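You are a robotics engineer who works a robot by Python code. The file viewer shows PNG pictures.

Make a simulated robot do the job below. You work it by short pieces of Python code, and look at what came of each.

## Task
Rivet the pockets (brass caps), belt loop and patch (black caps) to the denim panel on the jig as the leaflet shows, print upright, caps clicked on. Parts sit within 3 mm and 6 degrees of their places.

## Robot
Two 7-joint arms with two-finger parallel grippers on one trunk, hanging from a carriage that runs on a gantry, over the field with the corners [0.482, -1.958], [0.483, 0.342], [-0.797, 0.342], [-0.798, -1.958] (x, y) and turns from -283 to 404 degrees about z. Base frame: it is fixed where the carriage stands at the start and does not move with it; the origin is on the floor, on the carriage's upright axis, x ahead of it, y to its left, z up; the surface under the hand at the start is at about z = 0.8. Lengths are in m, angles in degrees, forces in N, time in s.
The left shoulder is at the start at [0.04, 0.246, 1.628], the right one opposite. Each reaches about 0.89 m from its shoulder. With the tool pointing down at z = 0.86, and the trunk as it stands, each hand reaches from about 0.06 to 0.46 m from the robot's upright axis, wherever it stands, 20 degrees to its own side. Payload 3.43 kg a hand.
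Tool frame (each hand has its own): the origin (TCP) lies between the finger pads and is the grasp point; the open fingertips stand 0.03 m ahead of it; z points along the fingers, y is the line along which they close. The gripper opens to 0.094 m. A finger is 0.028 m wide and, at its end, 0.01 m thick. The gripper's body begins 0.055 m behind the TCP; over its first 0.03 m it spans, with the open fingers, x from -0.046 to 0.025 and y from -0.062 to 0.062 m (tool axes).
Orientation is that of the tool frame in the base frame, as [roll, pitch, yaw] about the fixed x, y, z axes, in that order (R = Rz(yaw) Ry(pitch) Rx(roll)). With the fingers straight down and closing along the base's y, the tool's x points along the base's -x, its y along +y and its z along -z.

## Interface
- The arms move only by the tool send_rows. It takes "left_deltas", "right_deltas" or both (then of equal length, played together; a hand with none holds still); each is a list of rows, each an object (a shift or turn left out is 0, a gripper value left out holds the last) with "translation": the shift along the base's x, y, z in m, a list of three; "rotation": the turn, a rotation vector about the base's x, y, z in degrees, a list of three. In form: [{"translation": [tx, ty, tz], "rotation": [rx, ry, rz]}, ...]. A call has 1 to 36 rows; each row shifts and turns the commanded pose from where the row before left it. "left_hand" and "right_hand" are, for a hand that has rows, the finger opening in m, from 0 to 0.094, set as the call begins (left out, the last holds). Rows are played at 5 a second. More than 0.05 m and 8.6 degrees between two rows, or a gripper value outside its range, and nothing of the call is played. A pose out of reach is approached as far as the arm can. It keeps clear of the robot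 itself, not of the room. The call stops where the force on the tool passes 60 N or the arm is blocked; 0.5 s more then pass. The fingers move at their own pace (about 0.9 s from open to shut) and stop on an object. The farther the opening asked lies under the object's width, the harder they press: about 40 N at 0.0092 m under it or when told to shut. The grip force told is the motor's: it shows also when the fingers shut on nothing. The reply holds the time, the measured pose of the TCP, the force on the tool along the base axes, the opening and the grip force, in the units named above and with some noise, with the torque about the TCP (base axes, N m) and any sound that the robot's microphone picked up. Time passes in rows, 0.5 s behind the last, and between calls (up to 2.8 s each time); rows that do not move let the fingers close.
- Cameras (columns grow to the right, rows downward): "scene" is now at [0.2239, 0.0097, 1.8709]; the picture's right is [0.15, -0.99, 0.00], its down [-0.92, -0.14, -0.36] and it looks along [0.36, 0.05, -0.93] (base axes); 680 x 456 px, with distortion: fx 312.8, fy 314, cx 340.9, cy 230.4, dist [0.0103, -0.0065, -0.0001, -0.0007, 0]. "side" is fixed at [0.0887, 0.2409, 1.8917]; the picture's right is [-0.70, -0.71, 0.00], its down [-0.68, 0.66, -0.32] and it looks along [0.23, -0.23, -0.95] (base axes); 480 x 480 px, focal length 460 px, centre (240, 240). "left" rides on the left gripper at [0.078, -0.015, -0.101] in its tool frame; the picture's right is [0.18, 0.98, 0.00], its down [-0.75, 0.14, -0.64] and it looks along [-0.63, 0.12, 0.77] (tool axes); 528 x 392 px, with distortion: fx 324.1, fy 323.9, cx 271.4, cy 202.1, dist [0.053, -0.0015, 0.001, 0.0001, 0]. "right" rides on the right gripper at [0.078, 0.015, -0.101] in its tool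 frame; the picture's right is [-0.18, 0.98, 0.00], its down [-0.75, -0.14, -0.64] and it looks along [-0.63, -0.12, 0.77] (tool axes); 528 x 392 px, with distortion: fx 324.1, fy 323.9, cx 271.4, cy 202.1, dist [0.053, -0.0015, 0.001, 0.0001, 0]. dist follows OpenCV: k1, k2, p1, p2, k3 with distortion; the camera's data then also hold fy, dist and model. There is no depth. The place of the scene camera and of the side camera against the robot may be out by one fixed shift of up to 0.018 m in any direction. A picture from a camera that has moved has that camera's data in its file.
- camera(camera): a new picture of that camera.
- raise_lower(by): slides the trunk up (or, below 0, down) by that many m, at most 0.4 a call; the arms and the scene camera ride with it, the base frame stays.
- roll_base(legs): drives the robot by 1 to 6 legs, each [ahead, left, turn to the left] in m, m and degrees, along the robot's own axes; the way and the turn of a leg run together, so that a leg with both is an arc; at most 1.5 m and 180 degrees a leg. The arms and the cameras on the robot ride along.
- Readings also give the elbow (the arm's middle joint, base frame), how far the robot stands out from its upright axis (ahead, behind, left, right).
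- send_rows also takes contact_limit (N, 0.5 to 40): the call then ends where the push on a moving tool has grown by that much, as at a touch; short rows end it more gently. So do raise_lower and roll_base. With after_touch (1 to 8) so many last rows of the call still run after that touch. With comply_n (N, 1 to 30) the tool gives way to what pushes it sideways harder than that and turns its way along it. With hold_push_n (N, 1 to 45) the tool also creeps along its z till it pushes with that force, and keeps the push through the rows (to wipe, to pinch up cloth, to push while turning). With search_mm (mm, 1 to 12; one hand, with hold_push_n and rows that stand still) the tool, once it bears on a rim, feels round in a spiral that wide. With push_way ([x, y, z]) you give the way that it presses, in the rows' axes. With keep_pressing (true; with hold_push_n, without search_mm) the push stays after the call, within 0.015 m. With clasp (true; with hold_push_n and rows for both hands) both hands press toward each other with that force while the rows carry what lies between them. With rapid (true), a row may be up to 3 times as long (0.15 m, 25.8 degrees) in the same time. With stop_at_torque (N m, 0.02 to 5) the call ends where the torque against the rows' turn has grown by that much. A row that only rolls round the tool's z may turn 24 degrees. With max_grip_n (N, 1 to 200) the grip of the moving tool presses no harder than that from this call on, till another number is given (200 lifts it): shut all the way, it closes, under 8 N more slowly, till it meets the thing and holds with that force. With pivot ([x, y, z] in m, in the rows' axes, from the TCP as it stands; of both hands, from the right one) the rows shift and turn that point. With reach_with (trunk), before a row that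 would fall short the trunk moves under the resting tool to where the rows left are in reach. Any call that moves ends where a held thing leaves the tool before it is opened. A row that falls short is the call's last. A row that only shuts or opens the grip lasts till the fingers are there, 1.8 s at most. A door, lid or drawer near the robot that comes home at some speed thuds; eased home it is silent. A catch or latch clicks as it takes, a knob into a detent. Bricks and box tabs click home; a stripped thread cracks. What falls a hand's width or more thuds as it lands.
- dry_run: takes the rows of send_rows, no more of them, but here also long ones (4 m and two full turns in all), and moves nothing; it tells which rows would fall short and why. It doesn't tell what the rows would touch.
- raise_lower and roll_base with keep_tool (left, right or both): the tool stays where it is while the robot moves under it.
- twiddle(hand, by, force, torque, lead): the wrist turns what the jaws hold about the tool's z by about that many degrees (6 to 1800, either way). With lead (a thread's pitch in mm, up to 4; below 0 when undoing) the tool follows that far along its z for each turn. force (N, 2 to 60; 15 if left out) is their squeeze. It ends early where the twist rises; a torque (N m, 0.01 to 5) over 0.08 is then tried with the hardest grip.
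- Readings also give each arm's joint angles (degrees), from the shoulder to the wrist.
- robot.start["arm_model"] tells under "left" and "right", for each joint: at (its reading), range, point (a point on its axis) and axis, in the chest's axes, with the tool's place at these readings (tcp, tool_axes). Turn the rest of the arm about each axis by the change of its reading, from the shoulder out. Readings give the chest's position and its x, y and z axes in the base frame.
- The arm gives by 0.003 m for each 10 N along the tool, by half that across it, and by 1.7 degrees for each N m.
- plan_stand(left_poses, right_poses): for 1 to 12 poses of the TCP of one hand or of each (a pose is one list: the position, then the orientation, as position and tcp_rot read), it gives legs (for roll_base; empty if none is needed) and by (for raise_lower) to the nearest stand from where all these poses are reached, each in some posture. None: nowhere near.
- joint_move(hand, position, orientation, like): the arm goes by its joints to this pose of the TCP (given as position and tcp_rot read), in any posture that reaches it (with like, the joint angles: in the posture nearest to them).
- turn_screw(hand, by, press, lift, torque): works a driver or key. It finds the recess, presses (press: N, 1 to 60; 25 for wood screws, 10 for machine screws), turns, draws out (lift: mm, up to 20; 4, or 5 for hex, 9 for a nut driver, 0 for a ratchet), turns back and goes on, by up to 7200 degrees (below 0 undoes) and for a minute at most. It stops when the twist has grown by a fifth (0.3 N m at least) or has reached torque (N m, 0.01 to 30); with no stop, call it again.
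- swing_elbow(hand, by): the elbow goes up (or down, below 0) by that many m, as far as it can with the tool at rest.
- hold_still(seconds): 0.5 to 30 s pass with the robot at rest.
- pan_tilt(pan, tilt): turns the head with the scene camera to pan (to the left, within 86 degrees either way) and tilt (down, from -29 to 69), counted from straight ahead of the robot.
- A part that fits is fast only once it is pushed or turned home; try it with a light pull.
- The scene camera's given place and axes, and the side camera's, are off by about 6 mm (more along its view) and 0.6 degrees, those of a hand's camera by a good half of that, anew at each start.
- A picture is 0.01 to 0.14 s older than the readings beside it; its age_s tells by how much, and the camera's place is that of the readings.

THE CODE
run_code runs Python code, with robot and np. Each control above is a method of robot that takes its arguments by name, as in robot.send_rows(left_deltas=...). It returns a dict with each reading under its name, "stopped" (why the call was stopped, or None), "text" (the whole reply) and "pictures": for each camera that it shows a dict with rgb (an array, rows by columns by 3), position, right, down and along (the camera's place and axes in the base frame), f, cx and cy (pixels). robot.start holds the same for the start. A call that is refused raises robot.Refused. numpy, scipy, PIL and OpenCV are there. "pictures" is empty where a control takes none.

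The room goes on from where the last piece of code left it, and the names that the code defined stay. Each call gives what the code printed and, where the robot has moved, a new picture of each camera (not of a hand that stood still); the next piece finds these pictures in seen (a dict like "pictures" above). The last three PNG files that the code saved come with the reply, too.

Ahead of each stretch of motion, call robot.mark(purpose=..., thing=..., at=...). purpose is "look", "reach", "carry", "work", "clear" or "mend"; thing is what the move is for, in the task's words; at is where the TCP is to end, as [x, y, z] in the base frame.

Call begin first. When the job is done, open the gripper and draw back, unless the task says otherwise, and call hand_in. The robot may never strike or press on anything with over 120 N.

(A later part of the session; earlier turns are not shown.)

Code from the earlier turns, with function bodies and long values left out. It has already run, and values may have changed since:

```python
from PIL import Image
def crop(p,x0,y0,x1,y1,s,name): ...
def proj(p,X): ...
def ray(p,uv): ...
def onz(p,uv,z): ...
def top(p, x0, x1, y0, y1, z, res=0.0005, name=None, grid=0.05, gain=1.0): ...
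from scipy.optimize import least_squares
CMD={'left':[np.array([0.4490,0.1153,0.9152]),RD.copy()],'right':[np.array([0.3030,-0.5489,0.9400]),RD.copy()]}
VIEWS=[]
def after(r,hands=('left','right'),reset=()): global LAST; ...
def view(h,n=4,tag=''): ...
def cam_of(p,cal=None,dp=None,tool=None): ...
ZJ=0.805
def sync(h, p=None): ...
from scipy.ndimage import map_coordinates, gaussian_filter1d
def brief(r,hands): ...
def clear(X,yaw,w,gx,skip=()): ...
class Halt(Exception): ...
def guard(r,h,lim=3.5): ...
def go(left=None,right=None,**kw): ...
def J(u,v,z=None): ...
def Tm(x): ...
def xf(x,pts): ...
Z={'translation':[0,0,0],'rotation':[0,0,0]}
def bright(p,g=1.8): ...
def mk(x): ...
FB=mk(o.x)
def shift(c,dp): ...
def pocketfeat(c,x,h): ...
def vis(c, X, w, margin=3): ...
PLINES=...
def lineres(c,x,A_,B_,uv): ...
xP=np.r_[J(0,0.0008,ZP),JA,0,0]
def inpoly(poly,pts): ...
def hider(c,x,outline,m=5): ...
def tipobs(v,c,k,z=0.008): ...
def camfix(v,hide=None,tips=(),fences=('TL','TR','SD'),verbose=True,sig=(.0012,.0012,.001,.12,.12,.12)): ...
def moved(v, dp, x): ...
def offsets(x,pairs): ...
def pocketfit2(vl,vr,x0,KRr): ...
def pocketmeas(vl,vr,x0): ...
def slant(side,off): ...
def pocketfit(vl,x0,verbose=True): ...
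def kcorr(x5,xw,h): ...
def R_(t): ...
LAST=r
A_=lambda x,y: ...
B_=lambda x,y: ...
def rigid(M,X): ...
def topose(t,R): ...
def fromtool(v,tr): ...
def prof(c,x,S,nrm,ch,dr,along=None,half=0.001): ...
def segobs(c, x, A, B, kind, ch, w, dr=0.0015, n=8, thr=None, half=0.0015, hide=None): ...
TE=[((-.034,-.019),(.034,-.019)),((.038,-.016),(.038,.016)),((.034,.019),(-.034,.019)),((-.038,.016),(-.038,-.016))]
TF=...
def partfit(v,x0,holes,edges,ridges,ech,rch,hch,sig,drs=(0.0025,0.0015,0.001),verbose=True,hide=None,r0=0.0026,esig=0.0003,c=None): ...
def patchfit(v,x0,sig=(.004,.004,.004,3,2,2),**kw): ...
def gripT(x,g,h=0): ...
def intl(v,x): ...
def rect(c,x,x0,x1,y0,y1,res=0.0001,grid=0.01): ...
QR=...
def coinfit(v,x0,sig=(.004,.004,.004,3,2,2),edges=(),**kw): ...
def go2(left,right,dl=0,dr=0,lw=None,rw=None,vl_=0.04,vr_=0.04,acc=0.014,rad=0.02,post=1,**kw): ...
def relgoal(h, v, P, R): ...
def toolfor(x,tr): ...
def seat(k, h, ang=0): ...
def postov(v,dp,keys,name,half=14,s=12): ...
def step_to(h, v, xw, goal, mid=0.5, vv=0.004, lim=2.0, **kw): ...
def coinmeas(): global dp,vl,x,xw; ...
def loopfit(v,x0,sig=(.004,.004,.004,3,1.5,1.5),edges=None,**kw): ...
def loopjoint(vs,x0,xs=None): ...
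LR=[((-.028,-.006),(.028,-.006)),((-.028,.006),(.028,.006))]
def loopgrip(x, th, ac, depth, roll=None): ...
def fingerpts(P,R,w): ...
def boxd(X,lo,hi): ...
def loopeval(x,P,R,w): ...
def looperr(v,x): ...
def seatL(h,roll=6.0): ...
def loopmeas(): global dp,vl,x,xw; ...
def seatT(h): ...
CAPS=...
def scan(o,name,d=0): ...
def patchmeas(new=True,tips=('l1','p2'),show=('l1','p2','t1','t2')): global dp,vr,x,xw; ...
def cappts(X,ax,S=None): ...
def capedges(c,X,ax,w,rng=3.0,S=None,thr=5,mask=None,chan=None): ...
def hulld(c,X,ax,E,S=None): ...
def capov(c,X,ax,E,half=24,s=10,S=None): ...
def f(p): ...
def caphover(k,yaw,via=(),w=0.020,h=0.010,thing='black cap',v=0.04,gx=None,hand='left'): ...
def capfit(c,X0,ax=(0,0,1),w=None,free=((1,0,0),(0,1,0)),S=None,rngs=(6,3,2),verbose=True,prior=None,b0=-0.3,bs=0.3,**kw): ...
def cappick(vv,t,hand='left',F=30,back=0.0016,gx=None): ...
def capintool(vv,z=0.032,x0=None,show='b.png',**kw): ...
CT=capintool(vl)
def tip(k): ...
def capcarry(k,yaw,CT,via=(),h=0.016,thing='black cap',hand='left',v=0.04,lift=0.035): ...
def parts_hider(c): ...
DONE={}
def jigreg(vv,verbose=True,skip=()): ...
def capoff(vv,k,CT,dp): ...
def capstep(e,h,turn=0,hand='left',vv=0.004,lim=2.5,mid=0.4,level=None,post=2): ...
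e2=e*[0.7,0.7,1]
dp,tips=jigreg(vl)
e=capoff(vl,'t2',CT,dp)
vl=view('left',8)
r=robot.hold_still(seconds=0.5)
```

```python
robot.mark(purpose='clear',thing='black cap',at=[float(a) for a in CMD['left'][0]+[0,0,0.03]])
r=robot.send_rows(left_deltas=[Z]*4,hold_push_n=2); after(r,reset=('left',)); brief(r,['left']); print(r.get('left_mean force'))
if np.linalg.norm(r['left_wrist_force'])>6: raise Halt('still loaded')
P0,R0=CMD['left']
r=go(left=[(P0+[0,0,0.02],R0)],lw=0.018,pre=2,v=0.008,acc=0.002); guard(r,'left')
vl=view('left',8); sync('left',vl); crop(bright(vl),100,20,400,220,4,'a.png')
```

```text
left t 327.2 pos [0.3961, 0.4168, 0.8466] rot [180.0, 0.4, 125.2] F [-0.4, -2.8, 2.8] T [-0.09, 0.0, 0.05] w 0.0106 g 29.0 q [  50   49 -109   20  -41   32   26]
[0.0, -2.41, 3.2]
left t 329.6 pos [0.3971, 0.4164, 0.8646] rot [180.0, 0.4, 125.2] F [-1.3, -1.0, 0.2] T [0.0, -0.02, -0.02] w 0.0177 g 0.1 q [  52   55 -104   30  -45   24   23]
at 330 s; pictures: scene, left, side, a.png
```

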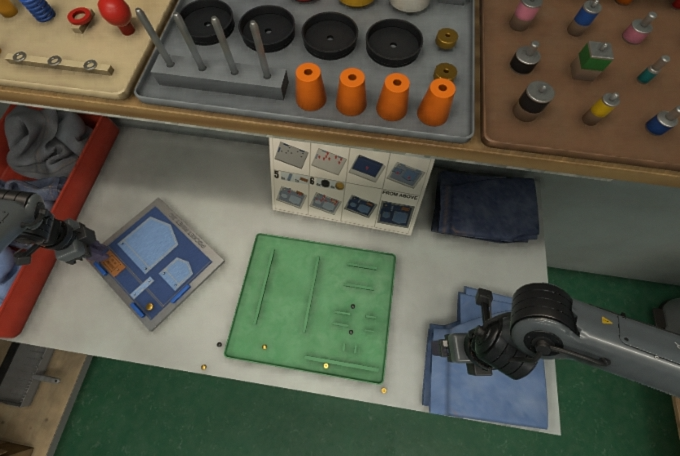

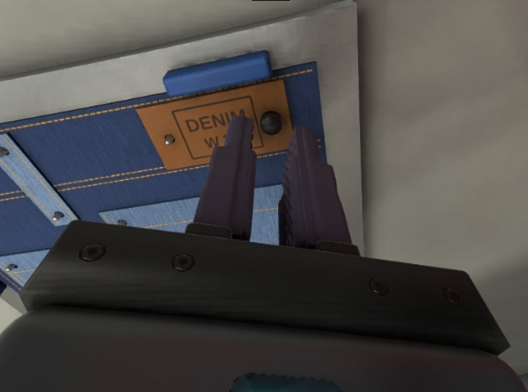

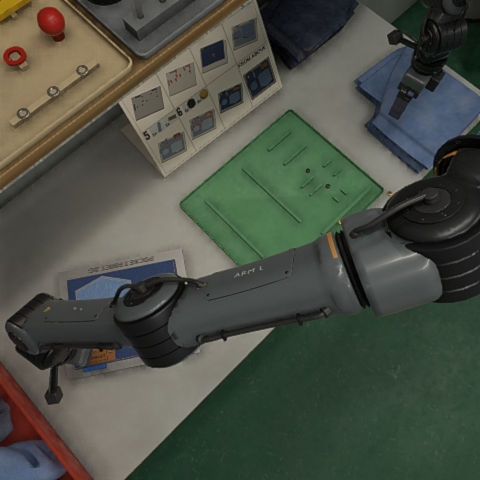

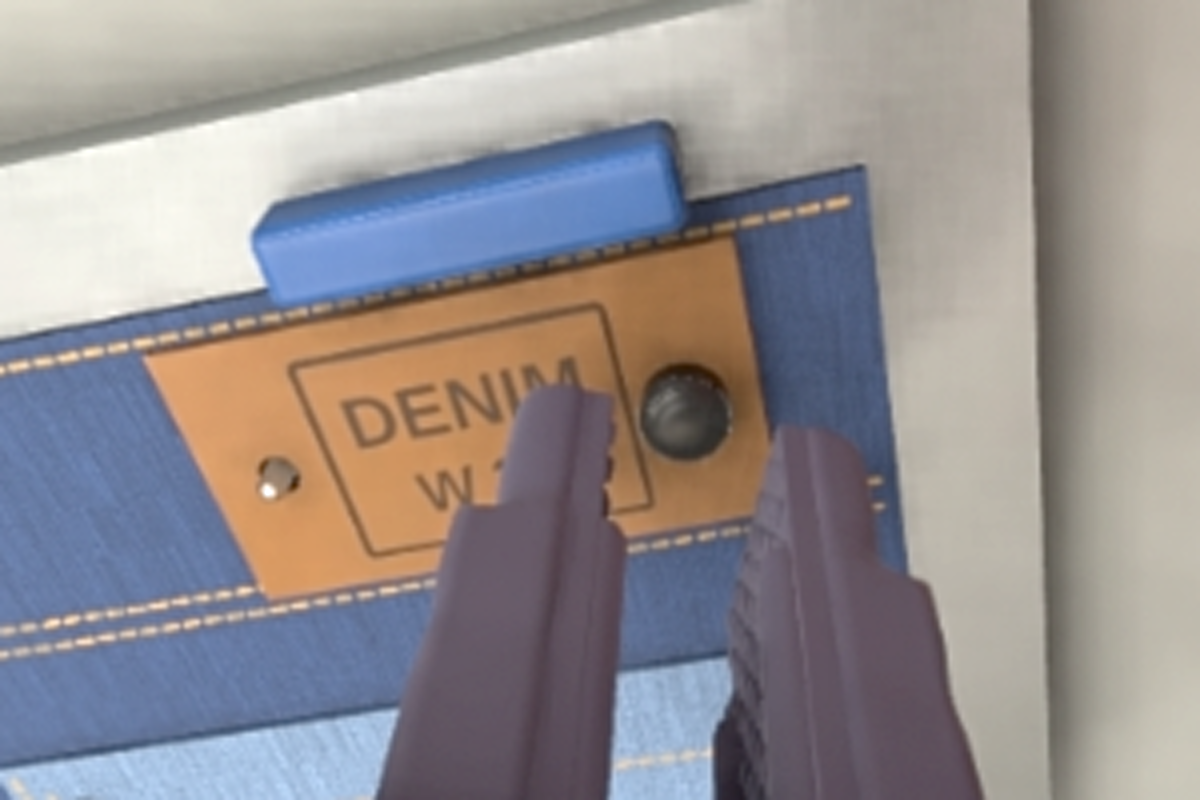

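```python
def jigreg(vv,verbose=True,skip=()):
    c=cam_of(vv); tips=[k for k in ('c1','c2','l1','l2','p1','p2','t1','t2') if k not in DONE and k not in skip and vis(c,tip(k),vv['w'],4)[0] and np.linalg.norm(proj(c,tip(k))[0]-proj(c,c['P']+c['R']@(CT-[0,0,0.003]))[0])>15]
    fences=[k for k in ('TL','TR','SD') if vis(c,np.array([J(FB[k][i],FB[k][j],ZJ+0.012) for i in (0,3) for j in (1,4)]),vv['w'],1).sum()>=3]
    if verbose: print('tips',tips,fences)
    dp=camfix(vv,parts_hider(c),tips=tips,fences=fences,verbose=verbose,sig=(.0015,.0015,.0012,.15,.15,.2))
    if np.linalg.norm(dp[:3])>0.0035: raise Halt('registration doubtful')
    return dp,tips
dp,tips=jigreg(vl); c=shift(cam_of(vl),dp); X,E=capfit(c,np.r_[tip('t2')[:2],0.8152],w=vl['w'],rngs=(4,3,2)); print('seated cap vs post',((X-tip('t2'))*1000).round(2))
CAPS['blk1']=(0.2164,0.046,0.800)
P0,R0=CMD['left']
vl,Xc,tc=caphover('blk1',-90,via=[(P0+[-0.01,-0.03,0.03],R0)],w=None,gx=0.002)
top(bright(cam_of(vl)),0.17,0.26,0.0,0.09,0.806,0.00015,'b.png',0.01); print(cam_of(vl)['P'])
```

```text
tips ['c1', 't1'] ['TR']
camfix left [-0.61 -0.23 -0.46 -0.    0.01 -0.09] [(7, -0.5), (6, 0.1), (7, -0.1), (62, 0.1), (2, 0.4), (2, 0.4)]
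cap [0.39352 0.42065 0.8152 ] n 42 inl 0.90 bias -0.15
seated cap vs post [ 0.66  0.31 -4.8 ]
left t 333.2 pos [0.2147, 0.0433, 0.8396] rot [180.0, -0.3, 90.0] F [0.1, 0.4, 0.8] T [0.03, 0.0, -0.01] w 0.0177 g 0.1 q [  41   64 -107  112  -34  -38   31]
cap [0.21544 0.04565 0.8    ] n 48 inl 0.79 bias -0.25
cap in tool [ 1.38  0.36 39.87]
[0.21503867 0.04406561 0.83985918]
at 333 s; pictures: scene, left, side, a.png, b.png
```

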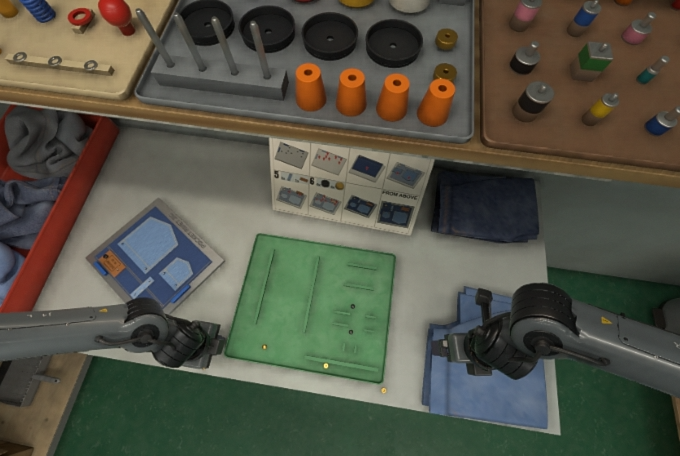

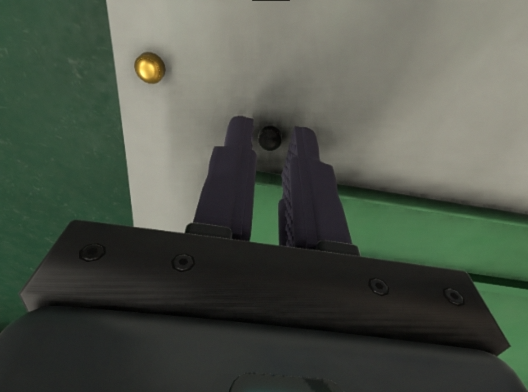

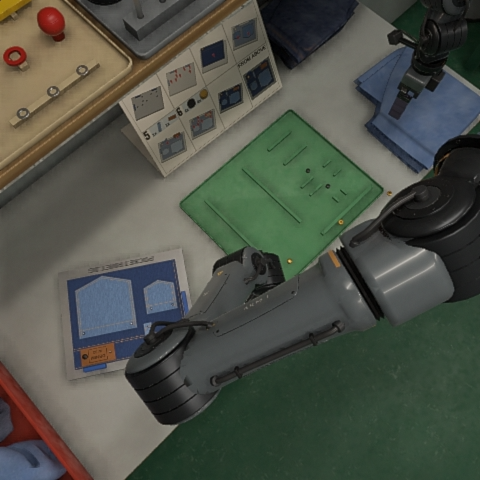

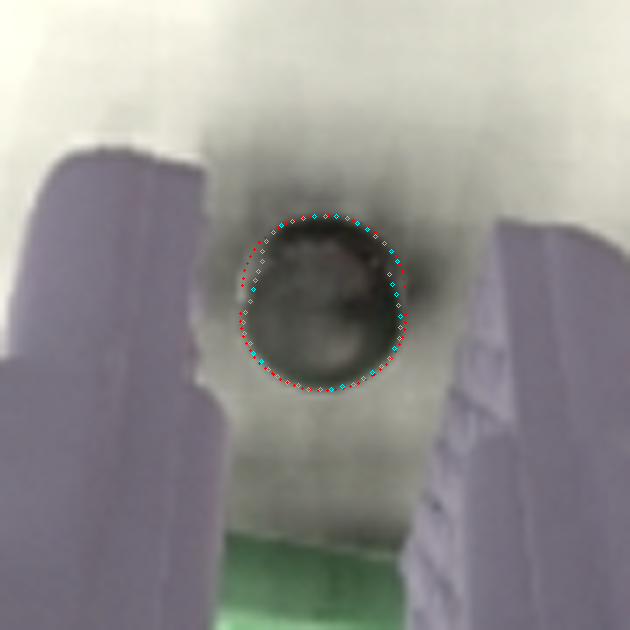

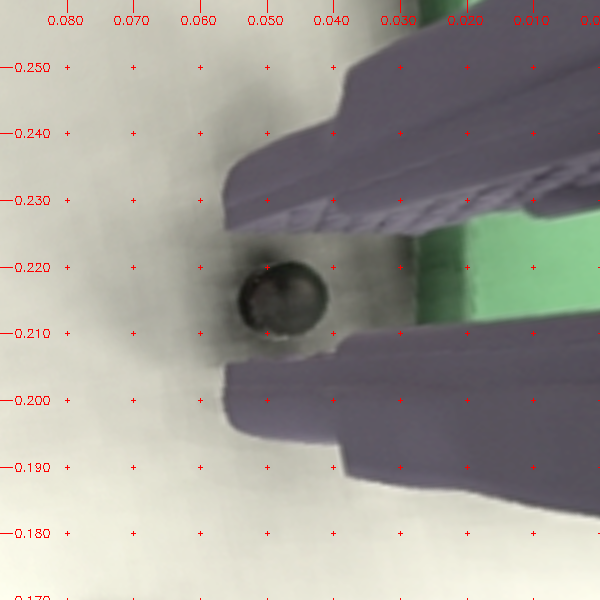

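```python
def capgrip(vv,t,gx,**kw):
    global CT
    r=cappick(vv,t,gx=gx,**kw)
    if not 0.0095<r['left_gripper_width']<0.0125: raise Halt('grip width')
    vv=view('left',6); CT=capintool(vv,x0=gx-0.001); return vv
def capmeas(k,new=True):
    global vl,dp,tips,e
    if new: vl=view('left',8)
    dp,tips=jigreg(vl); e=capoff(vl,k,CT,dp)
    if tips: postov(vl,dp,tips[:4] if k not in tips else [t for t in tips if t!=k][:3]+[k],'a.png')
vl=capgrip(vl,tc,0.002)
vl=capcarry('t1',-60,CT,h=0.017); capmeas('t1',False)
```

```text
left t 335.0 pos [0.2152, 0.0438, 0.8286] rot [179.9, -0.3, 90.1] F [0.1, -0.8, 0.2] T [-0.01, 0.02, 0.02] w 0.0177 g 0.0 q [  40   63 -107  110  -32  -38   30]
STOPPED stopped in row 7 (left hand): the force on the tool changed by as much as was asked; the commanded pose now li
left t 336.2 pos [0.2165, 0.0433, 0.8316] rot [179.9, -0.3, 90.1] F [-0.1, 0.0, -0.3] T [0.0, 0.01, 0.02] w 0.0107 g 26.6 q [  40   63 -107  110  -32  -38   30]
cap [0.21696 0.04471 0.79899] n 15 inl 1.00 bias -0.14
cap in tool [ 0.75  0.04 32.  ]
left t 339.7 pos [0.3628, 0.3724, 0.8726] rot [-179.9, -0.2, 119.9] F [0.5, 0.4, -0.2] T [-0.01, -0.01, 0.0] w 0.0107 g 26.4 q [ 51  69 -98  59 -44   9  25]
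tips ['l1', 'l2', 'p2', 't1'] ['TR']
camfix left [ 0.07  0.33 -1.05 -0.11  0.11 -0.07] [(12, -0.3), (9, -0.1), (9, -0.1), (1, -0.4), (63, 0.1), (2, -0.1), (2, -0.1), (2, 0.3), (2, 0.7)]
to go (tool x,y / down) mm [-0.17 -0.2  19.21] tool tilt [-0.28  0.01]
at 340 s; pictures: scene, left, side, b.png, a.png
```

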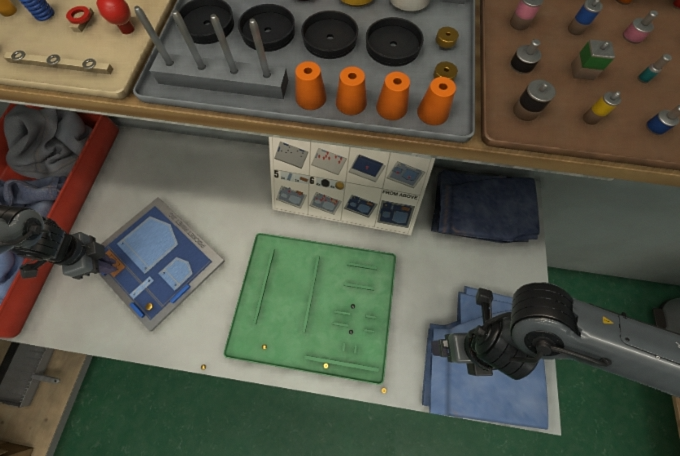

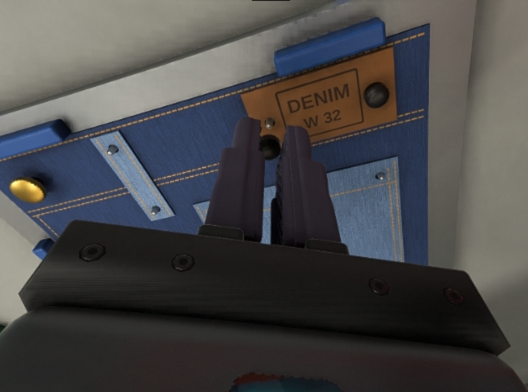

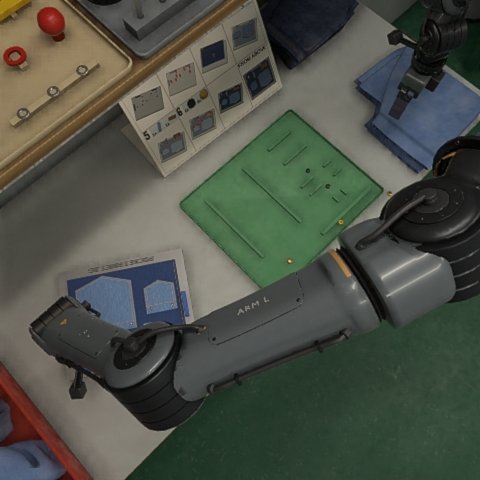

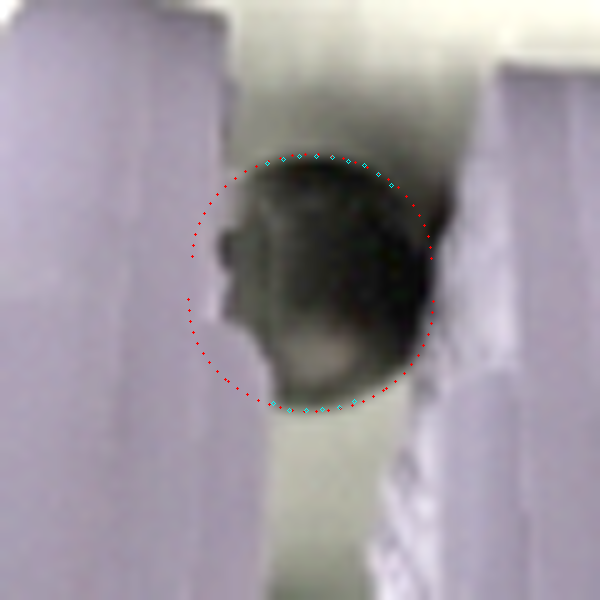

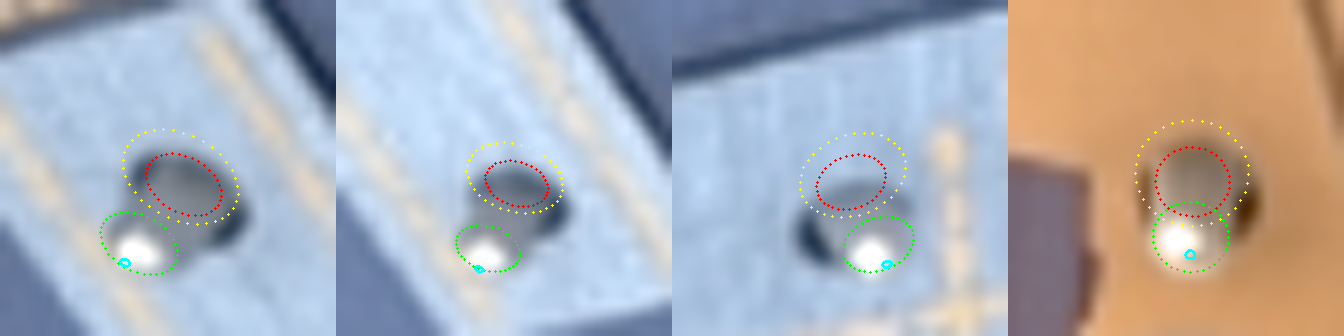

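```python
CT=capintool(VIEWS[vl['id']-1],z=0.0334,x0=0.0,show=None); e=capoff(vl,'t1',CT,dp)
r=capstep(e,0.0028,vv=0.006); print(r.get('left_mean force')); capmeas('t1')
```

```text
cap [0.21709 0.04391 0.79759] n 15 inl 1.00 bias -0.01
cap in tool [-0.05  0.16 33.4 ]
to go (tool x,y / down) mm [ 0.63 -0.33 17.81] tool tilt [-0.28  0.01]
left t 341.7 pos [0.3631, 0.3741, 0.8566] rot [-179.9, -0.2, 119.9] F [-0.6, -0.5, -0.2] T [0.02, -0.01, 0.01] w 0.0107 g 26.3 q [ 50  67 -99  56 -43  10  25]
[0.36, 0.16, -0.43]
tips ['l1', 'p2'] ['TR']
camfix left [ 0.26 -0.07 -2.33 -1.18 -0.6  -0.04] [(12, -0.0), (6, -0.0), (8, -0.1), (1, -0.4), (123, 1.0), (2, -0.5), (2, 1.4)]
to go (tool x,y / down) mm [ 0.47 -0.6   0.41] tool tilt [ 0.42 -1.04]
at 342 s; pictures: scene, left, side, a.png
```

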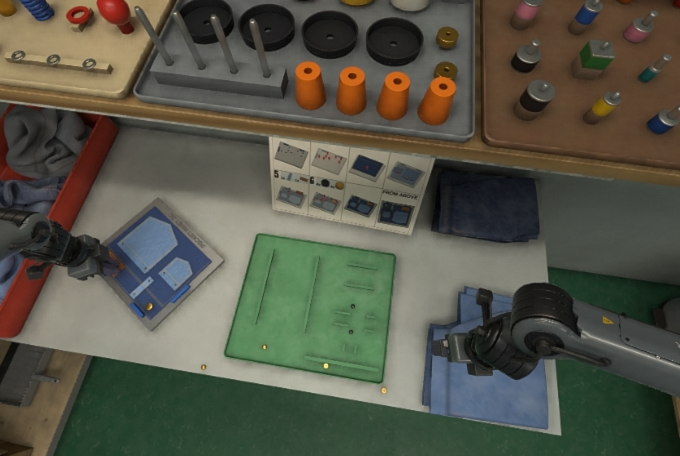

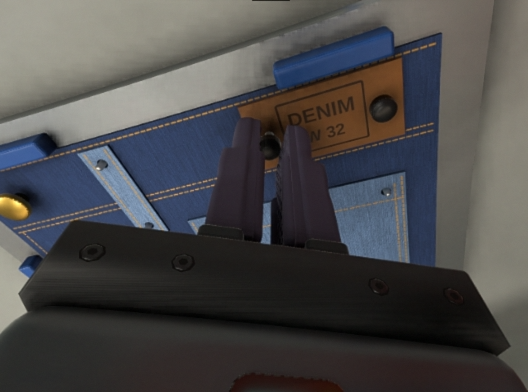

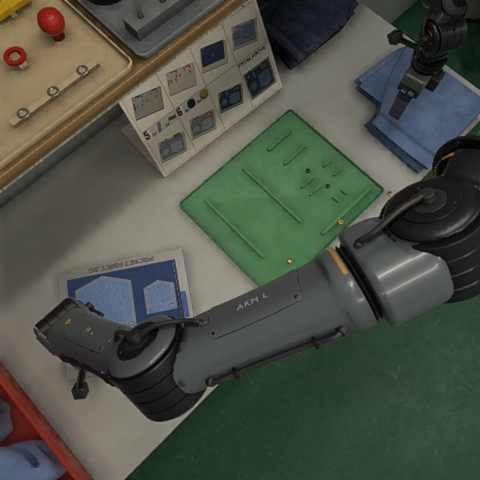

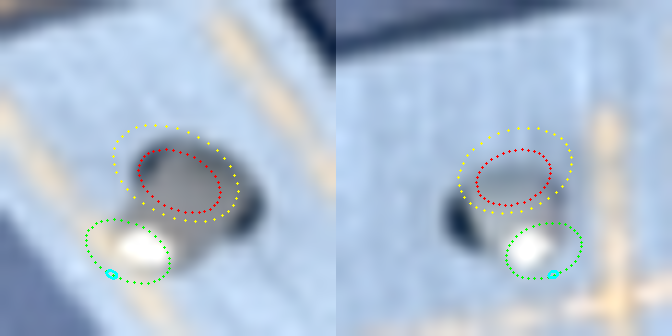

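```python
ST_=(1,0.6,-0.8); 
def feats():
    F=[]
    for A,B,dr in PLINES: F.append((xP,A,B,'ridge',ST_))
    F.append((xP,(0.2278,-0.1),(0.2278,0.05),'ridge',ST_))
    for A,B in TF: F.append((seatT(0.002),A,B,'ridge',(-1,-0.5,0)))
    for A,B in TE: F.append((seatT(0.002),A,B,'edge',(1,0,-0.7)))
    for A,B in LR: F.append((seatL(0.002,0),A,B,'ridge',ST_))
    for A,B in QR: F.append((seat('c1',0.002),A,B,'ridge',ST_))
    for A,B in [((0.006,-0.00715),(0.104,-0.00715)),((0.1147,-0.012),(0.1147,-0.09)),((0.1187,-0.012),(0.1187,-0.09)),((-0.0047,-0.012),(-0.0047,-0.09)),((-0.0087,-0.012),(-0.0087,-0.09))]: F.append((seat('p1',0.002),A,B,'ridge',ST_))
    return F
def det1(c,x,S,nrm,kind,ch,w,dr):
    d=np.array([-nrm[1],nrm[0]]); pts=xf(x,np.array([S,S+nrm*dr,S-nrm*dr,S+d*.003,S-d*.003]))
    if not vis(c,pts,w,2).all(): return None
    if np.linalg.norm(pts[0]-c['position'])>0.24: return None
    if np.linalg.norm(proj(c,pts[0])[0]-proj(c,c['P']+c['R']@(CT-[0,0,0.003]))[0])<22: return None
    rr,pr=prof(c,x,S,nrm,ch,dr,half=0.003)
    if kind=='edge': p=gaussian_filter1d(pr,5,order=1,mode='nearest'); ok=p.max()>0.6
    else: p=gaussian_filter1d(pr,5,mode='nearest'); ok=p.max()-max(p[0],p[-1])>8
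    i=np.argmax(p); return S+rr[i]*nrm if ok and 2<i<len(rr)-3 else None
def learn(v,dp,tips):
    c=shift(cam_of(v),dp); L=[]; hid=parts_hider(c)
    for x,A,B,kind,ch in feats():
        A=np.array(A,float);B=np.array(B,float); d=(B-A)/np.linalg.norm(B-A); nrm=np.array([-d[1],d[0]])
        for s in np.linspace(0,1,max(int(np.linalg.norm(B-A)/0.008),2)):
            S=A+(B-A)*s
            if x is xP and hid(xf(x,S))[0]: continue
            S2=det1(c,x,S,nrm,kind,ch,v['w'],0.0017)
            if S2 is not None: L.append((x,S2,nrm,kind,ch))
    T=[(k,onz(c,tipobs(v,c,k),0.819)[0]) for k in tips]
    return dict(L=L,T=T,dp=dp)
def track(v,M,verbose=True):
    C=cam_of(v); dp=M['dp'].copy(); best=None
    for st in ([0,0],[1.5,0],[-1.5,0],[0,1.5],[0,-1.5]):
        d=M['dp']+np.r_[np.array(st)/1000,0,0,0,0]
        for dr in (0.0018,0.0012):
            c=shift(C,d); O=[]
            for x,S,nrm,kind,ch in M['L']:
                S2=det1(c,x,S,nrm,kind,ch,v['w'],dr)
                if S2 is not None: O.append((xf(x,S)[0],Tm(x)[1]@np.r_[nrm,0],proj(c,xf(x,S2))[0]))
            if len(O)<6: break
            T=[(X,tipobs(v,c,k)) for k,X in M['T'] if vis(c,X,v['w'],4)[0] and np.linalg.norm(proj(c,X)[0]-proj(c,C['P']+C['R']@(CT-[0,0,0.003]))[0])>22]
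            X1=np.array([o[0] for o in O]); N=np.array([o[1] for o in O]); UV=np.array([o[2] for o in O])
            def f(q):
                c=shift(C,q); dd=ray(c,UV); X=c['position']+dd*((X1[:,2]-c['position'][2])/dd[:,2])[:,None]
                return np.r_[((X-X1)*N).sum(1)/0.00015,np.concatenate([(proj(c,X)[0]-uv)/0.5 for X,uv in T]) if T else [],(q-M['dp'])/np.array([.002,.002,.0015,.15,.15,.15])]
            o=least_squares(f,d,x_scale=[.001]*3+[.1]*3,loss='cauchy',f_scale=1.5); d=o.x
        else:
            sc=(np.abs(o.fun[:len(O)])<2).sum()
            if best is None or sc>best[0]: best=(sc,d,len(O),np.sqrt(np.diag(np.linalg.inv(o.jac.T@o.jac)))[:3]*1000)
            if sc>0.9*len(O) and sc>0.6*len(M['L']): break
    if verbose: print('track',np.round(best[1]*[1e3,1e3,1e3,1,1,1],2),'inl',best[0],'of',best[2],'learnt',len(M['L']),'sd',best[3].round(2))
    return best[1]
vh=VIEWS[vl['id']-1]; dph,tipsh=jigreg(vh); M=learn(vh,dph,tipsh); dp=track(vl,M); e=capoff(vl,'t1',CT,dp); postov(vl,dp,('l1','p2'),'a.png')
```

```text
tips ['l1', 'l2', 'p2', 't1'] ['TR']
camfix left [ 0.07  0.33 -1.05 -0.11  0.11 -0.07] [(12, -0.3), (9, -0.1), (9, -0.1), (1, -0.4), (63, 0.1), (2, -0.1), (2, -0.1), (2, 0.3), (2, 0.7)]
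track [ 0.47 -0.49 -0.08 -0.1   0.09 -0.07] inl 73 of 73 learnt 75 sd [0.09 0.09 0.1 ]
to go (tool x,y / down) mm [ 0.18 -0.52  2.66] tool tilt [-0.27  0.03]
at 342 s; pictures: a.png
```

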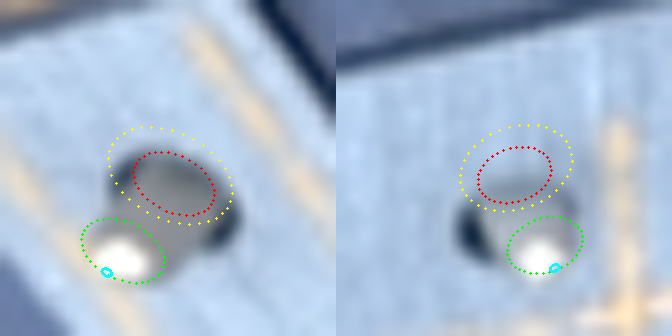

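```python
def capmeas2(k):
    global vl,dp,e
    vl=view('left',8); dp=track(vl,M); e=capoff(vl,k,CT,dp); return e
def capon(k,gain=0.7):
    r=capstep(e*[gain,gain,1],-0.0042,vv=0.0015,lim=3.0,mid=0.3,post=0); capmeas2(k); return r
def cappress(k,thing,F=22):
    robot.mark(purpose='work',thing=thing,at=[float(a) for a in CMD['left'][0]-[0,0,0.0015]])
    r=robot.send_rows(left_deltas=[Z]*6,hold_push_n=F); after(r,reset=('left',)); brief(r,['left']); snap='snap' in r['text'] or 'click' in r['text']
    capmeas2(k); return snap
def capleave(k,thing,w=0.018):
    global vl
    robot.mark(purpose='clear',thing=thing,at=[float(a) for a in CMD['left'][0]+[0,0,0.02]])
    r=robot.send_rows(left_deltas=[Z]*4,hold_push_n=2); after(r,reset=('left',)); brief(r,['left'])
    if np.linalg.norm(r['left_wrist_force'])>6: raise Halt('still loaded')
    P0,R0=CMD['left']; r=go(left=[(P0+[0,0,0.02],R0)],lw=w,pre=2,v=0.008,acc=0.003); guard(r,'left')
    vl=view('left',8); sync('left',vl); crop(bright(vl),120,20,420,220,4,'c.png')
r=capon('t1')
if e[2]<0.0028: raise Halt('not on the post')
if cappress('t1','black cap'): DONE['t1']='blk1'; capleave('t1','black cap')
else: crop(bright(vl),200,70,340,190,7,'c.png'); print('NO SNAP')
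```

```text
left t 343.2 pos [0.3643, 0.373, 0.8493] rot [-180.0, -0.2, 119.8] F [-0.3, -0.3, -0.5] T [-0.04, -0.02, 0.02] w 0.0107 g 26.6 q [ 49  66 -99  54 -42  11  25]
track [-0.77  0.21  0.17 -0.14  0.11 -0.04] inl 70 of 70 learnt 75 sd [0.08 0.08 0.1 ]
to go (tool x,y / down) mm [ 0.17  0.05 -4.28] tool tilt [-0.27  0.01]
left t 344.7 pos [0.363, 0.3735, 0.8465] rot [-179.8, 0.1, 120.0] F [-3.4, -7.6, 24.3] T [-0.17, 0.07, 0.01] w 0.0108 g 26.9 q [ 48  65 -98  53 -42  12  25]
  > heard: snap
track [-0.12 -0.32 -0.73 -0.1   0.05 -0.06] inl 68 of 68 learnt 75 sd [0.08 0.08 0.1 ]
to go (tool x,y / down) mm [ 0.26 -0.39 -7.91] tool tilt [-0.23 -0.28]
left t 345.8 pos [0.3628, 0.3732, 0.8468] rot [-179.9, 0.0, 119.9] F [1.0, 0.3, 0.5] T [0.01, -0.01, 0.02] w 0.0108 g 26.7 q [ 48  65 -98  53 -42  11  25]
left t 348.1 pos [0.3635, 0.3729, 0.8656] rot [-179.9, 0.0, 119.9] F [-0.1, 1.5, -0.2] T [0.0, 0.0, -0.04] w 0.018 g 0.0 q [ 50  68 -98  58 -44  10  25]
at 348 s; pictures: scene, left, side, c.png
```

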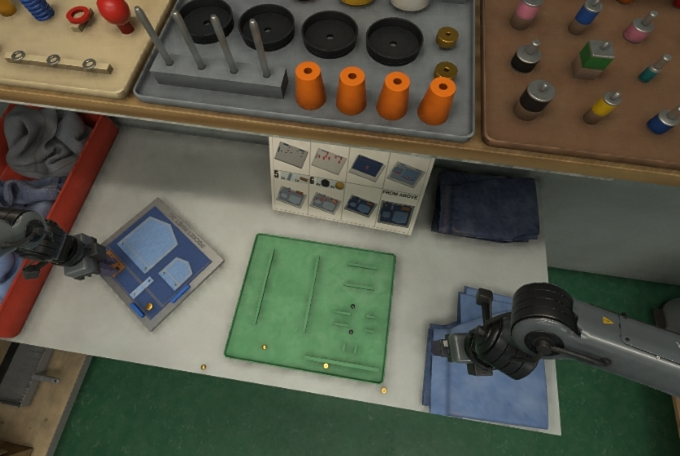

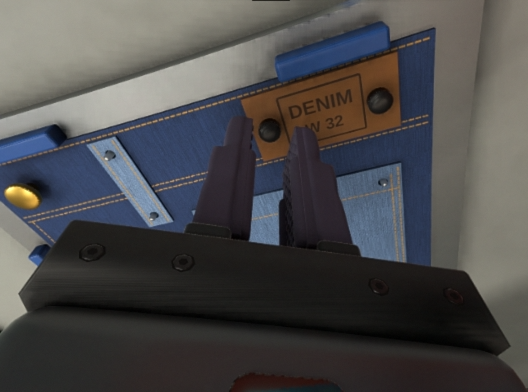

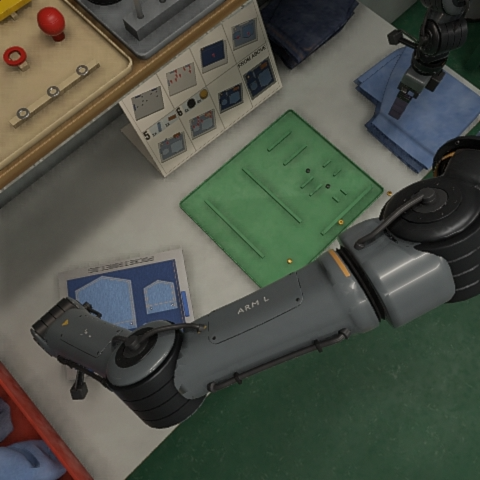

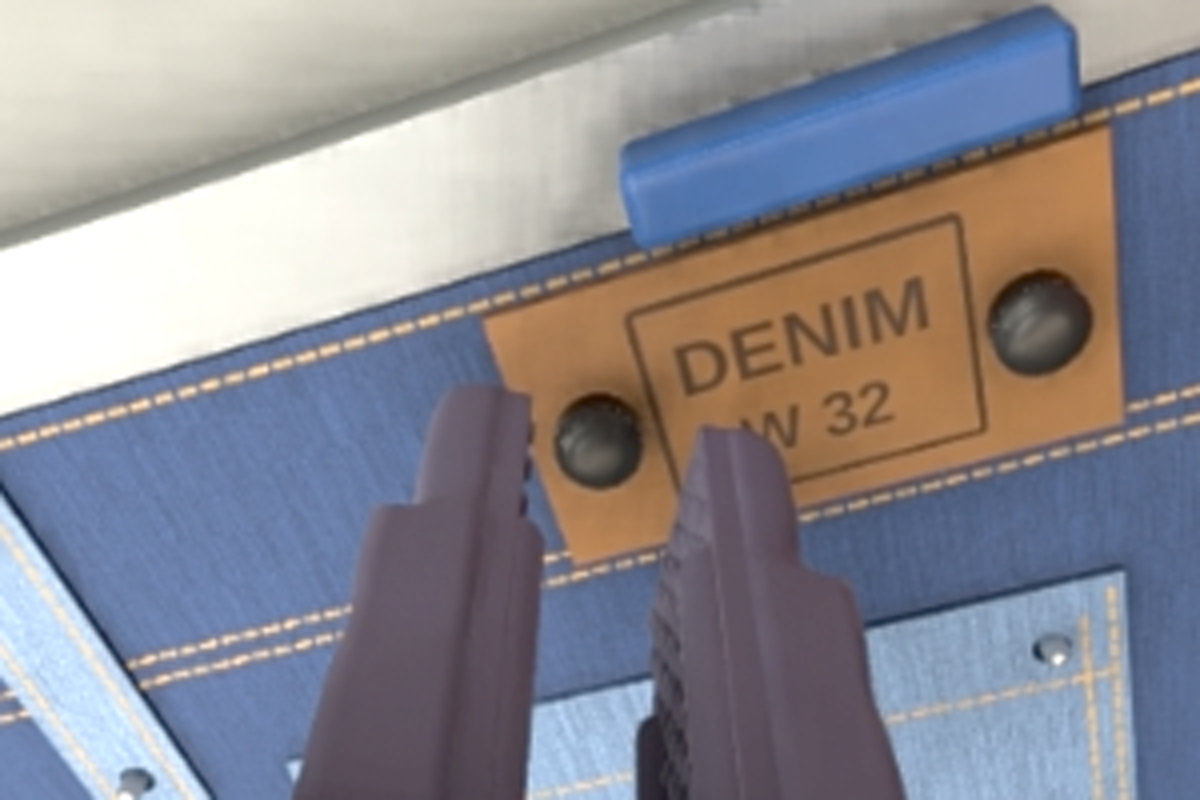

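```python
ims=[top(bright(cam_of(VIEWS[i])),0.235,0.40,-0.36,-0.22,0.811,0.0003,None,0.02) for i in (87,98,103)]
Image.fromarray(np.hstack(ims)).save('a.png'); print([(i,VIEWS[i]['hand'],cam_of(VIEWS[i])['position'].round(3)) for i in (87,98,103)])
```

```text
[(87, 'left', array([ 0.386, -0.231,  0.982])), (98, 'left', array([ 0.306, -0.174,  1.088])), (103, 'left', array([ 0.236, -0.362,  0.974]))]
at 348 s; pictures: a.png
```

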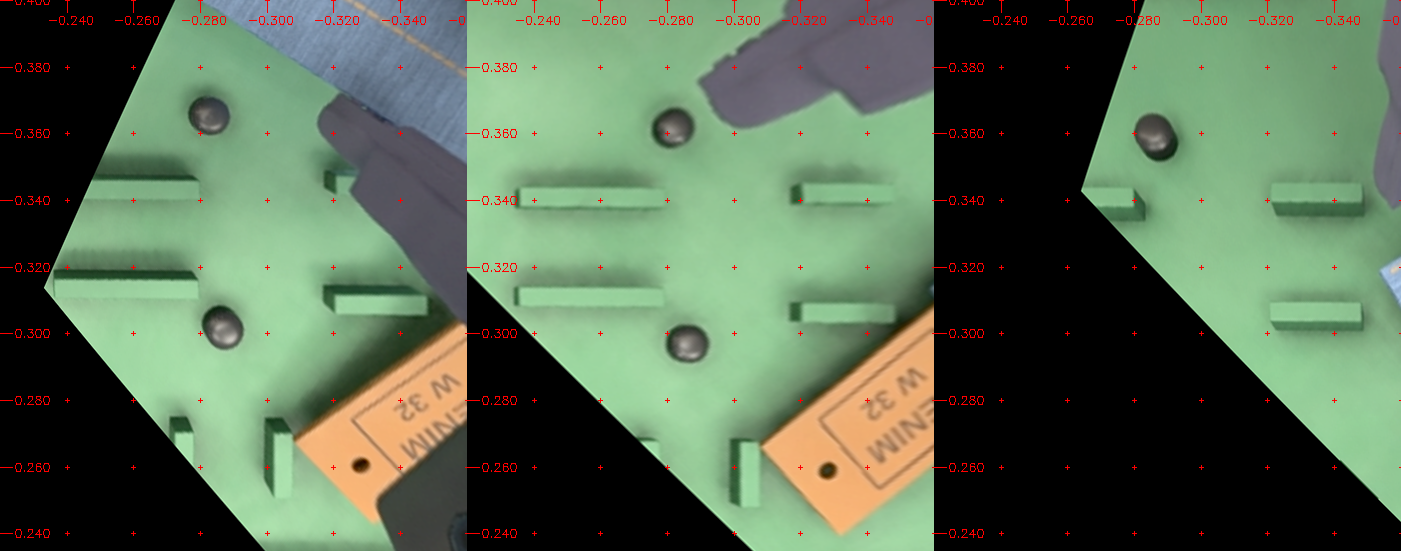

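```python
def rectpts(x0,x1,y0,y1,f=lambda a,b:(a,b)):
    return np.array([f(a,b)[:2] for a in np.linspace(x0,x1,max(int((x1-x0)/.001),2)) for b in np.linspace(y0,y1,max(int((y1-y0)/.001),2))])
def ring(X,r): a=np.radians(np.arange(0,360,15)); return np.array(X[:2])+r*np.c_[np.cos(a),np.sin(a)]
OB={'A':rectpts(.3385,.344,-.279,-.236),'B':rectpts(.3085,.314,-.279,-.236),'C':rectpts(.3395,.345,-.348,-.320),'D':rectpts(.3035,.309,-.348,-.320),'E':rectpts(.248,.2675,-.3075,-.302),'F':rectpts(.248,.2675,-.278,-.2725),
    'rimN':rectpts(.188,.192,-.386,.024),'rimL':rectpts(.188,.527,.020,.024),'ribL':rectpts(.279,.49,-.041,-.032),'btn':ring(J(0,.080,0),0.010)}
for k,b in FB.items(): OB[k]=rectpts(b[0],b[3],b[1],b[4],lambda a,c:J(a,c,0))
for k in ('c1','c2','l1','l2','p1','p2','t1','t2'): OB[k]=ring(tip(k),0.006)
S=np.r_[LAST['robot x, y, heading'],LAST['chest position'][2]]
for k,X in (('blk2',(0.3625,-0.2836)),('blk3',(0.2969,-0.2876)),('br1',CAPS['br1']),('br0',CAPS['br0'])):
    for gx in (0.0,0.004,0.008):
        print(k,gx,[(y,round(clear(X,y,0.018,gx)[0]*1000)) for y in range(-180,1,15)])
for k in ('l1','l2','p1','p2','c1','c2'):
    print(k,[(y,round(clear(tip(k),y,0.018,0.004,skip=(k,))[0]*1000)) for y in range(-180,1,15)])
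```

```text
blk2 0.0 [(-180, 4), (-165, 0), (-150, -3), (-135, -4), (-120, -2), (-105, -1), (-90, -1), (-75, -4), (-60, -1), (-45, 2), (-30, 4), (-15, 5), (0, 4)]
blk2 0.004 [(-180, 0), (-165, -4), (-150, -5), (-135, -4), (-120, -2), (-105, -1), (-90, -1), (-75, -1), (-60, 3), (-45, 6), (-30, 8), (-15, 9), (0, 8)]
blk2 0.008 [(-180, -4), (-165, -7), (-150, -7), (-135, -4), (-120, -2), (-105, -1), (-90, -1), (-75, 3), (-60, 7), (-45, 10), (-30, 12), (-15, 13), (0, 12)]
blk3 0.0 [(-180, -3), (-165, -1), (-150, 0), (-135, 0), (-120, -1), (-105, -3), (-90, -6), (-75, -7), (-60, -6), (-45, -6), (-30, -7), (-15, -6), (0, -3)]
blk3 0.004 [(-180, 1), (-165, 3), (-150, 4), (-135, 4), (-120, 3), (-105, 1), (-90, -2), (-75, -5), (-60, -6), (-45, -6), (-30, -7), (-15, -9), (0, -7)]
blk3 0.008 [(-180, 5), (-165, 3), (-150, 3), (-135, 8), (-120, 3), (-105, 4), (-90, 2), (-75, -2), (-60, -5), (-45, -6), (-30, -7), (-15, -9), (0, -11)]
br1 0.0 [(-180, 21), (-165, 16), (-150, 13), (-135, 11), (-120, 11), (-105, 12), (-90, 16), (-75, 12), (-60, 11), (-45, 11), (-30, 13), (-15, 16), (0, 21)]
br1 0.004 [(-180, 17), (-165, 12), (-150, 9), (-135, 8), (-120, 9), (-105, 11), (-90, 16), (-75, 13), (-60, 13), (-45, 14), (-30, 16), (-15, 20), (0, 25)]
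br1 0.008 [(-180, 13), (-165, 9), (-150, 6), (-135, 5), (-120, 7), (-105, 10), (-90, 16), (-75, 15), (-60, 15), (-45, 17), (-30, 20), (-15, 24), (0, 29)]
br0 0.0 [(-180, 29), (-165, 30), (-150, 33), (-135, 32), (-120, 29), (-105, 29), (-90, 31), (-75, 36), (-60, 39), (-45, 38), (-30, 34), (-15, 30), (0, 29)]
br0 0.004 [(-180, 31), (-165, 31), (-150, 33), (-135, 32), (-120, 28), (-105, 26), (-90, 27), (-75, 32), (-60, 35), (-45, 34), (-30, 30), (-15, 26), (0, 27)]
br0 0.008 [(-180, 34), (-165, 32), (-150, 33), (-135, 32), (-120, 28), (-105, 24), (-90, 24), (-75, 28), (-60, 31), (-45, 30), (-30, 26), (-15, 23), (0, 25)]
l1 [(-180, 1), (-165, 2), (-150, 2), (-135, 0), (-120, -4), (-105, -2), (-90, 0), (-75, 1), (-60, 0), (-45, -1), (-30, 4), (-15, 7), (0, 9)]
l2 [(-180, 14), (-165, 13), (-150, 15), (-135, 15), (-120, 12), (-105, 8), (-90, 9), (-75, 11), (-60, 13), (-45, 13), (-30, 10), (-15, 7), (0, 8)]
p1 [(-180, 8), (-165, 12), (-150, 15), (-135, 15), (-120, 12), (-105, 7), (-90, 7), (-75, 11), (-60, 13), (-45, 13), (-30, 11), (-15, 12), (0, 16)]
p2 [(-180, 20), (-165, 19), (-150, 21), (-135, 25), (-120, 26), (-105, 24), (-90, 24), (-75, 26), (-60, 30), (-45, 35), (-30, 36), (-15, 33), (0, 28)]
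c1 [(-180, -2), (-165, -2), (-150, -1), (-135, 2), (-120, 5), (-105, 1), (-90, -1), (-75, -2), (-60, -1), (-45, 1), (-30, 4), (-15, 2), (0, 2)]
c2 [(-180, 8), (-165, 12), (-150, 15), (-135, 15), (-120, 13), (-105, 13), (-90, 16), (-75, 17), (-60, 19), (-45, 23), (-30, 22), (-15, 17), (0, 14)]
at 348 s; pictures: none, as the robot has not moved
```

```python
CAPS.update(blk2=(0.3625,-0.2836,0.8035),blk3=(0.2969,-0.2876,0.8035))
P0,R0=CMD['left']
vl,Xc,tc=caphover('blk2',-42,via=[(P0+[0,-0.04,0.03],R0)],w=None,gx=0.006,h=0.012,v=0.045)
top(bright(cam_of(vl)),0.32,0.41,-0.33,-0.24,0.811,0.00015,'b.png',0.01); print(cam_of(vl)['P'])
```

```text
left t 352.9 pos [0.3667, -0.2873, 0.8458] rot [-179.9, 0.0, 137.7] F [0.1, 0.5, -0.3] T [0.0, -0.02, -0.02] w 0.018 g 0.0 q [ 48   6 -93  72 -67 -36 107]
cap [ 0.36256 -0.28343  0.8035 ] n 48 inl 1.00 bias -0.31
cap in tool [ 5.45 -0.   41.94]
[ 0.36665031 -0.2870378   0.84543663]
at 353 s; pictures: scene, left, side, a.png, b.png
```

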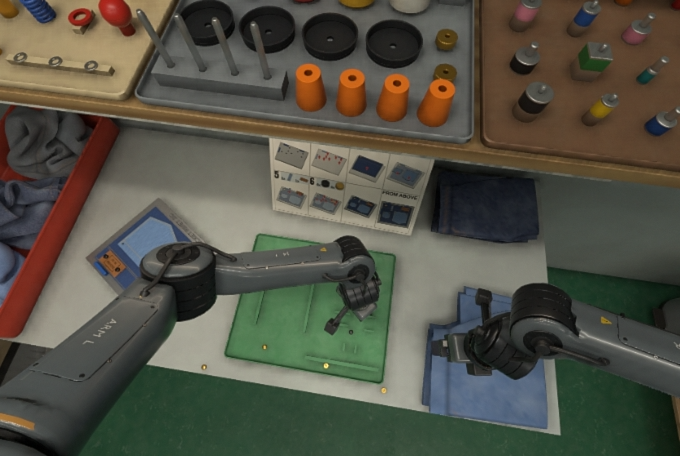

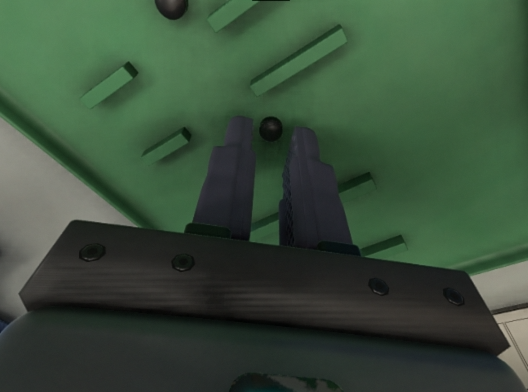

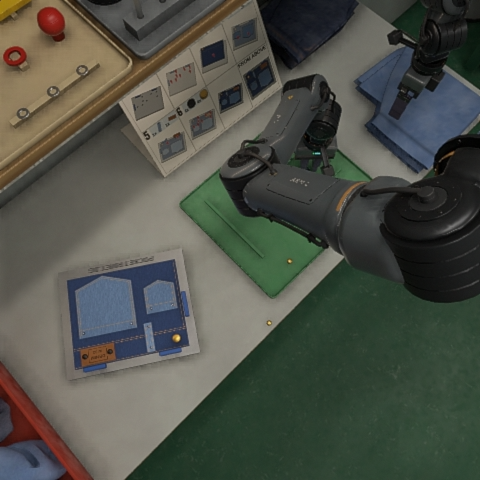

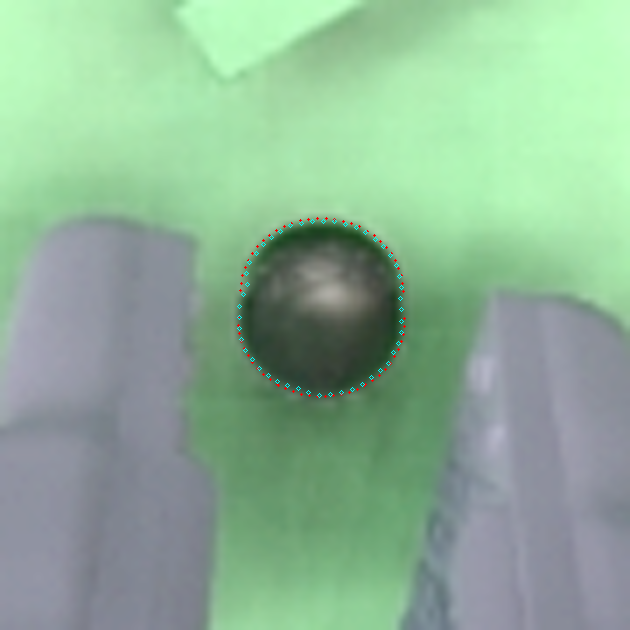

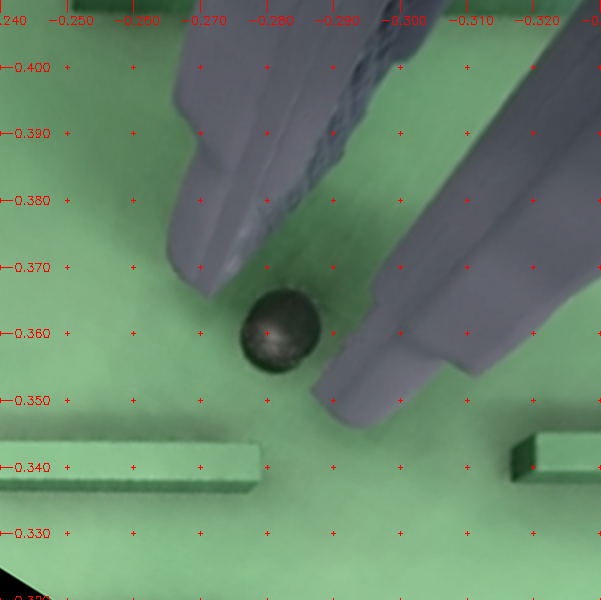

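```python
def capgrip(vv,t,gx,z=0.0318,**kw):
    global CT
    r=cappick(vv,t,gx=gx,back=0.0014,**kw)
    if not 0.0095<r['left_gripper_width']<0.0125: raise Halt('grip width')
    vv=view('left',6); CT=capintool(vv,z=z,x0=gx-0.001); sync('left',vv); return vv
def capmeas(k,new=True):
    global vl,dp,tips,e,M
    if new: vl=view('left',8)
    dp,tips=jigreg(vl); e=capoff(vl,k,CT,dp); M=learn(vl,dp,[t for t in tips if t!=k])
    if tips: postov(vl,dp,tips[:4] if k not in tips else [t for t in tips if t!=k][:3]+[k],'a.png')
vl=capgrip(vl,tc,0.0055)
vl=capcarry('l1',-20,CT,h=0.017,v=0.045); capmeas('l1',False)
```

```text
left t 355.1 pos [0.3672, -0.2882, 0.8339] rot [-179.9, 0.1, 137.7] F [-0.1, 0.4, 0.2] T [0.0, 0.01, -0.02] w 0.018 g 0.1 q [ 47   6 -94  70 -65 -36 105]
  > a touch in row 6; it went on from row 7
no touch
left t 356.5 pos [0.3673, -0.2882, 0.8339] rot [-179.9, 0.1, 138.2] F [-0.5, -0.5, -1.0] T [0.02, 0.01, 0.01] w 0.0106 g 26.7 q [ 47   6 -94  70 -65 -36 106]
cap [ 0.36359 -0.28473  0.80233] n 14 inl 1.00 bias 0.45
cap in tool [ 4.47e+00 -2.00e-02  3.18e+01]
left t 361.0 pos [0.3075, 0.3011, 0.8709] rot [179.9, 0.2, 159.6] F [-0.4, -0.2, 0.3] T [0.01, -0.01, 0.01] w 0.0106 g 26.8 q [ 41  78 -91  83 -40  -4  74]
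tips ['c1', 'l1'] ['TL', 'TR']
camfix left [ 0.23 -0.04  0.34 -0.37 -0.03  0.25] [(15, 0.3), (7, -0.2), (6, -0.5), (6, -1.2), (63, 0.4), (37, 1.1), (2, -0.3), (2, 0.1)]
to go (tool x,y / down) mm [-0.87 -0.42 18.83] tool tilt [ 0.2  -0.35]
at 361 s; pictures: scene, left, side, b.png, a.png
```

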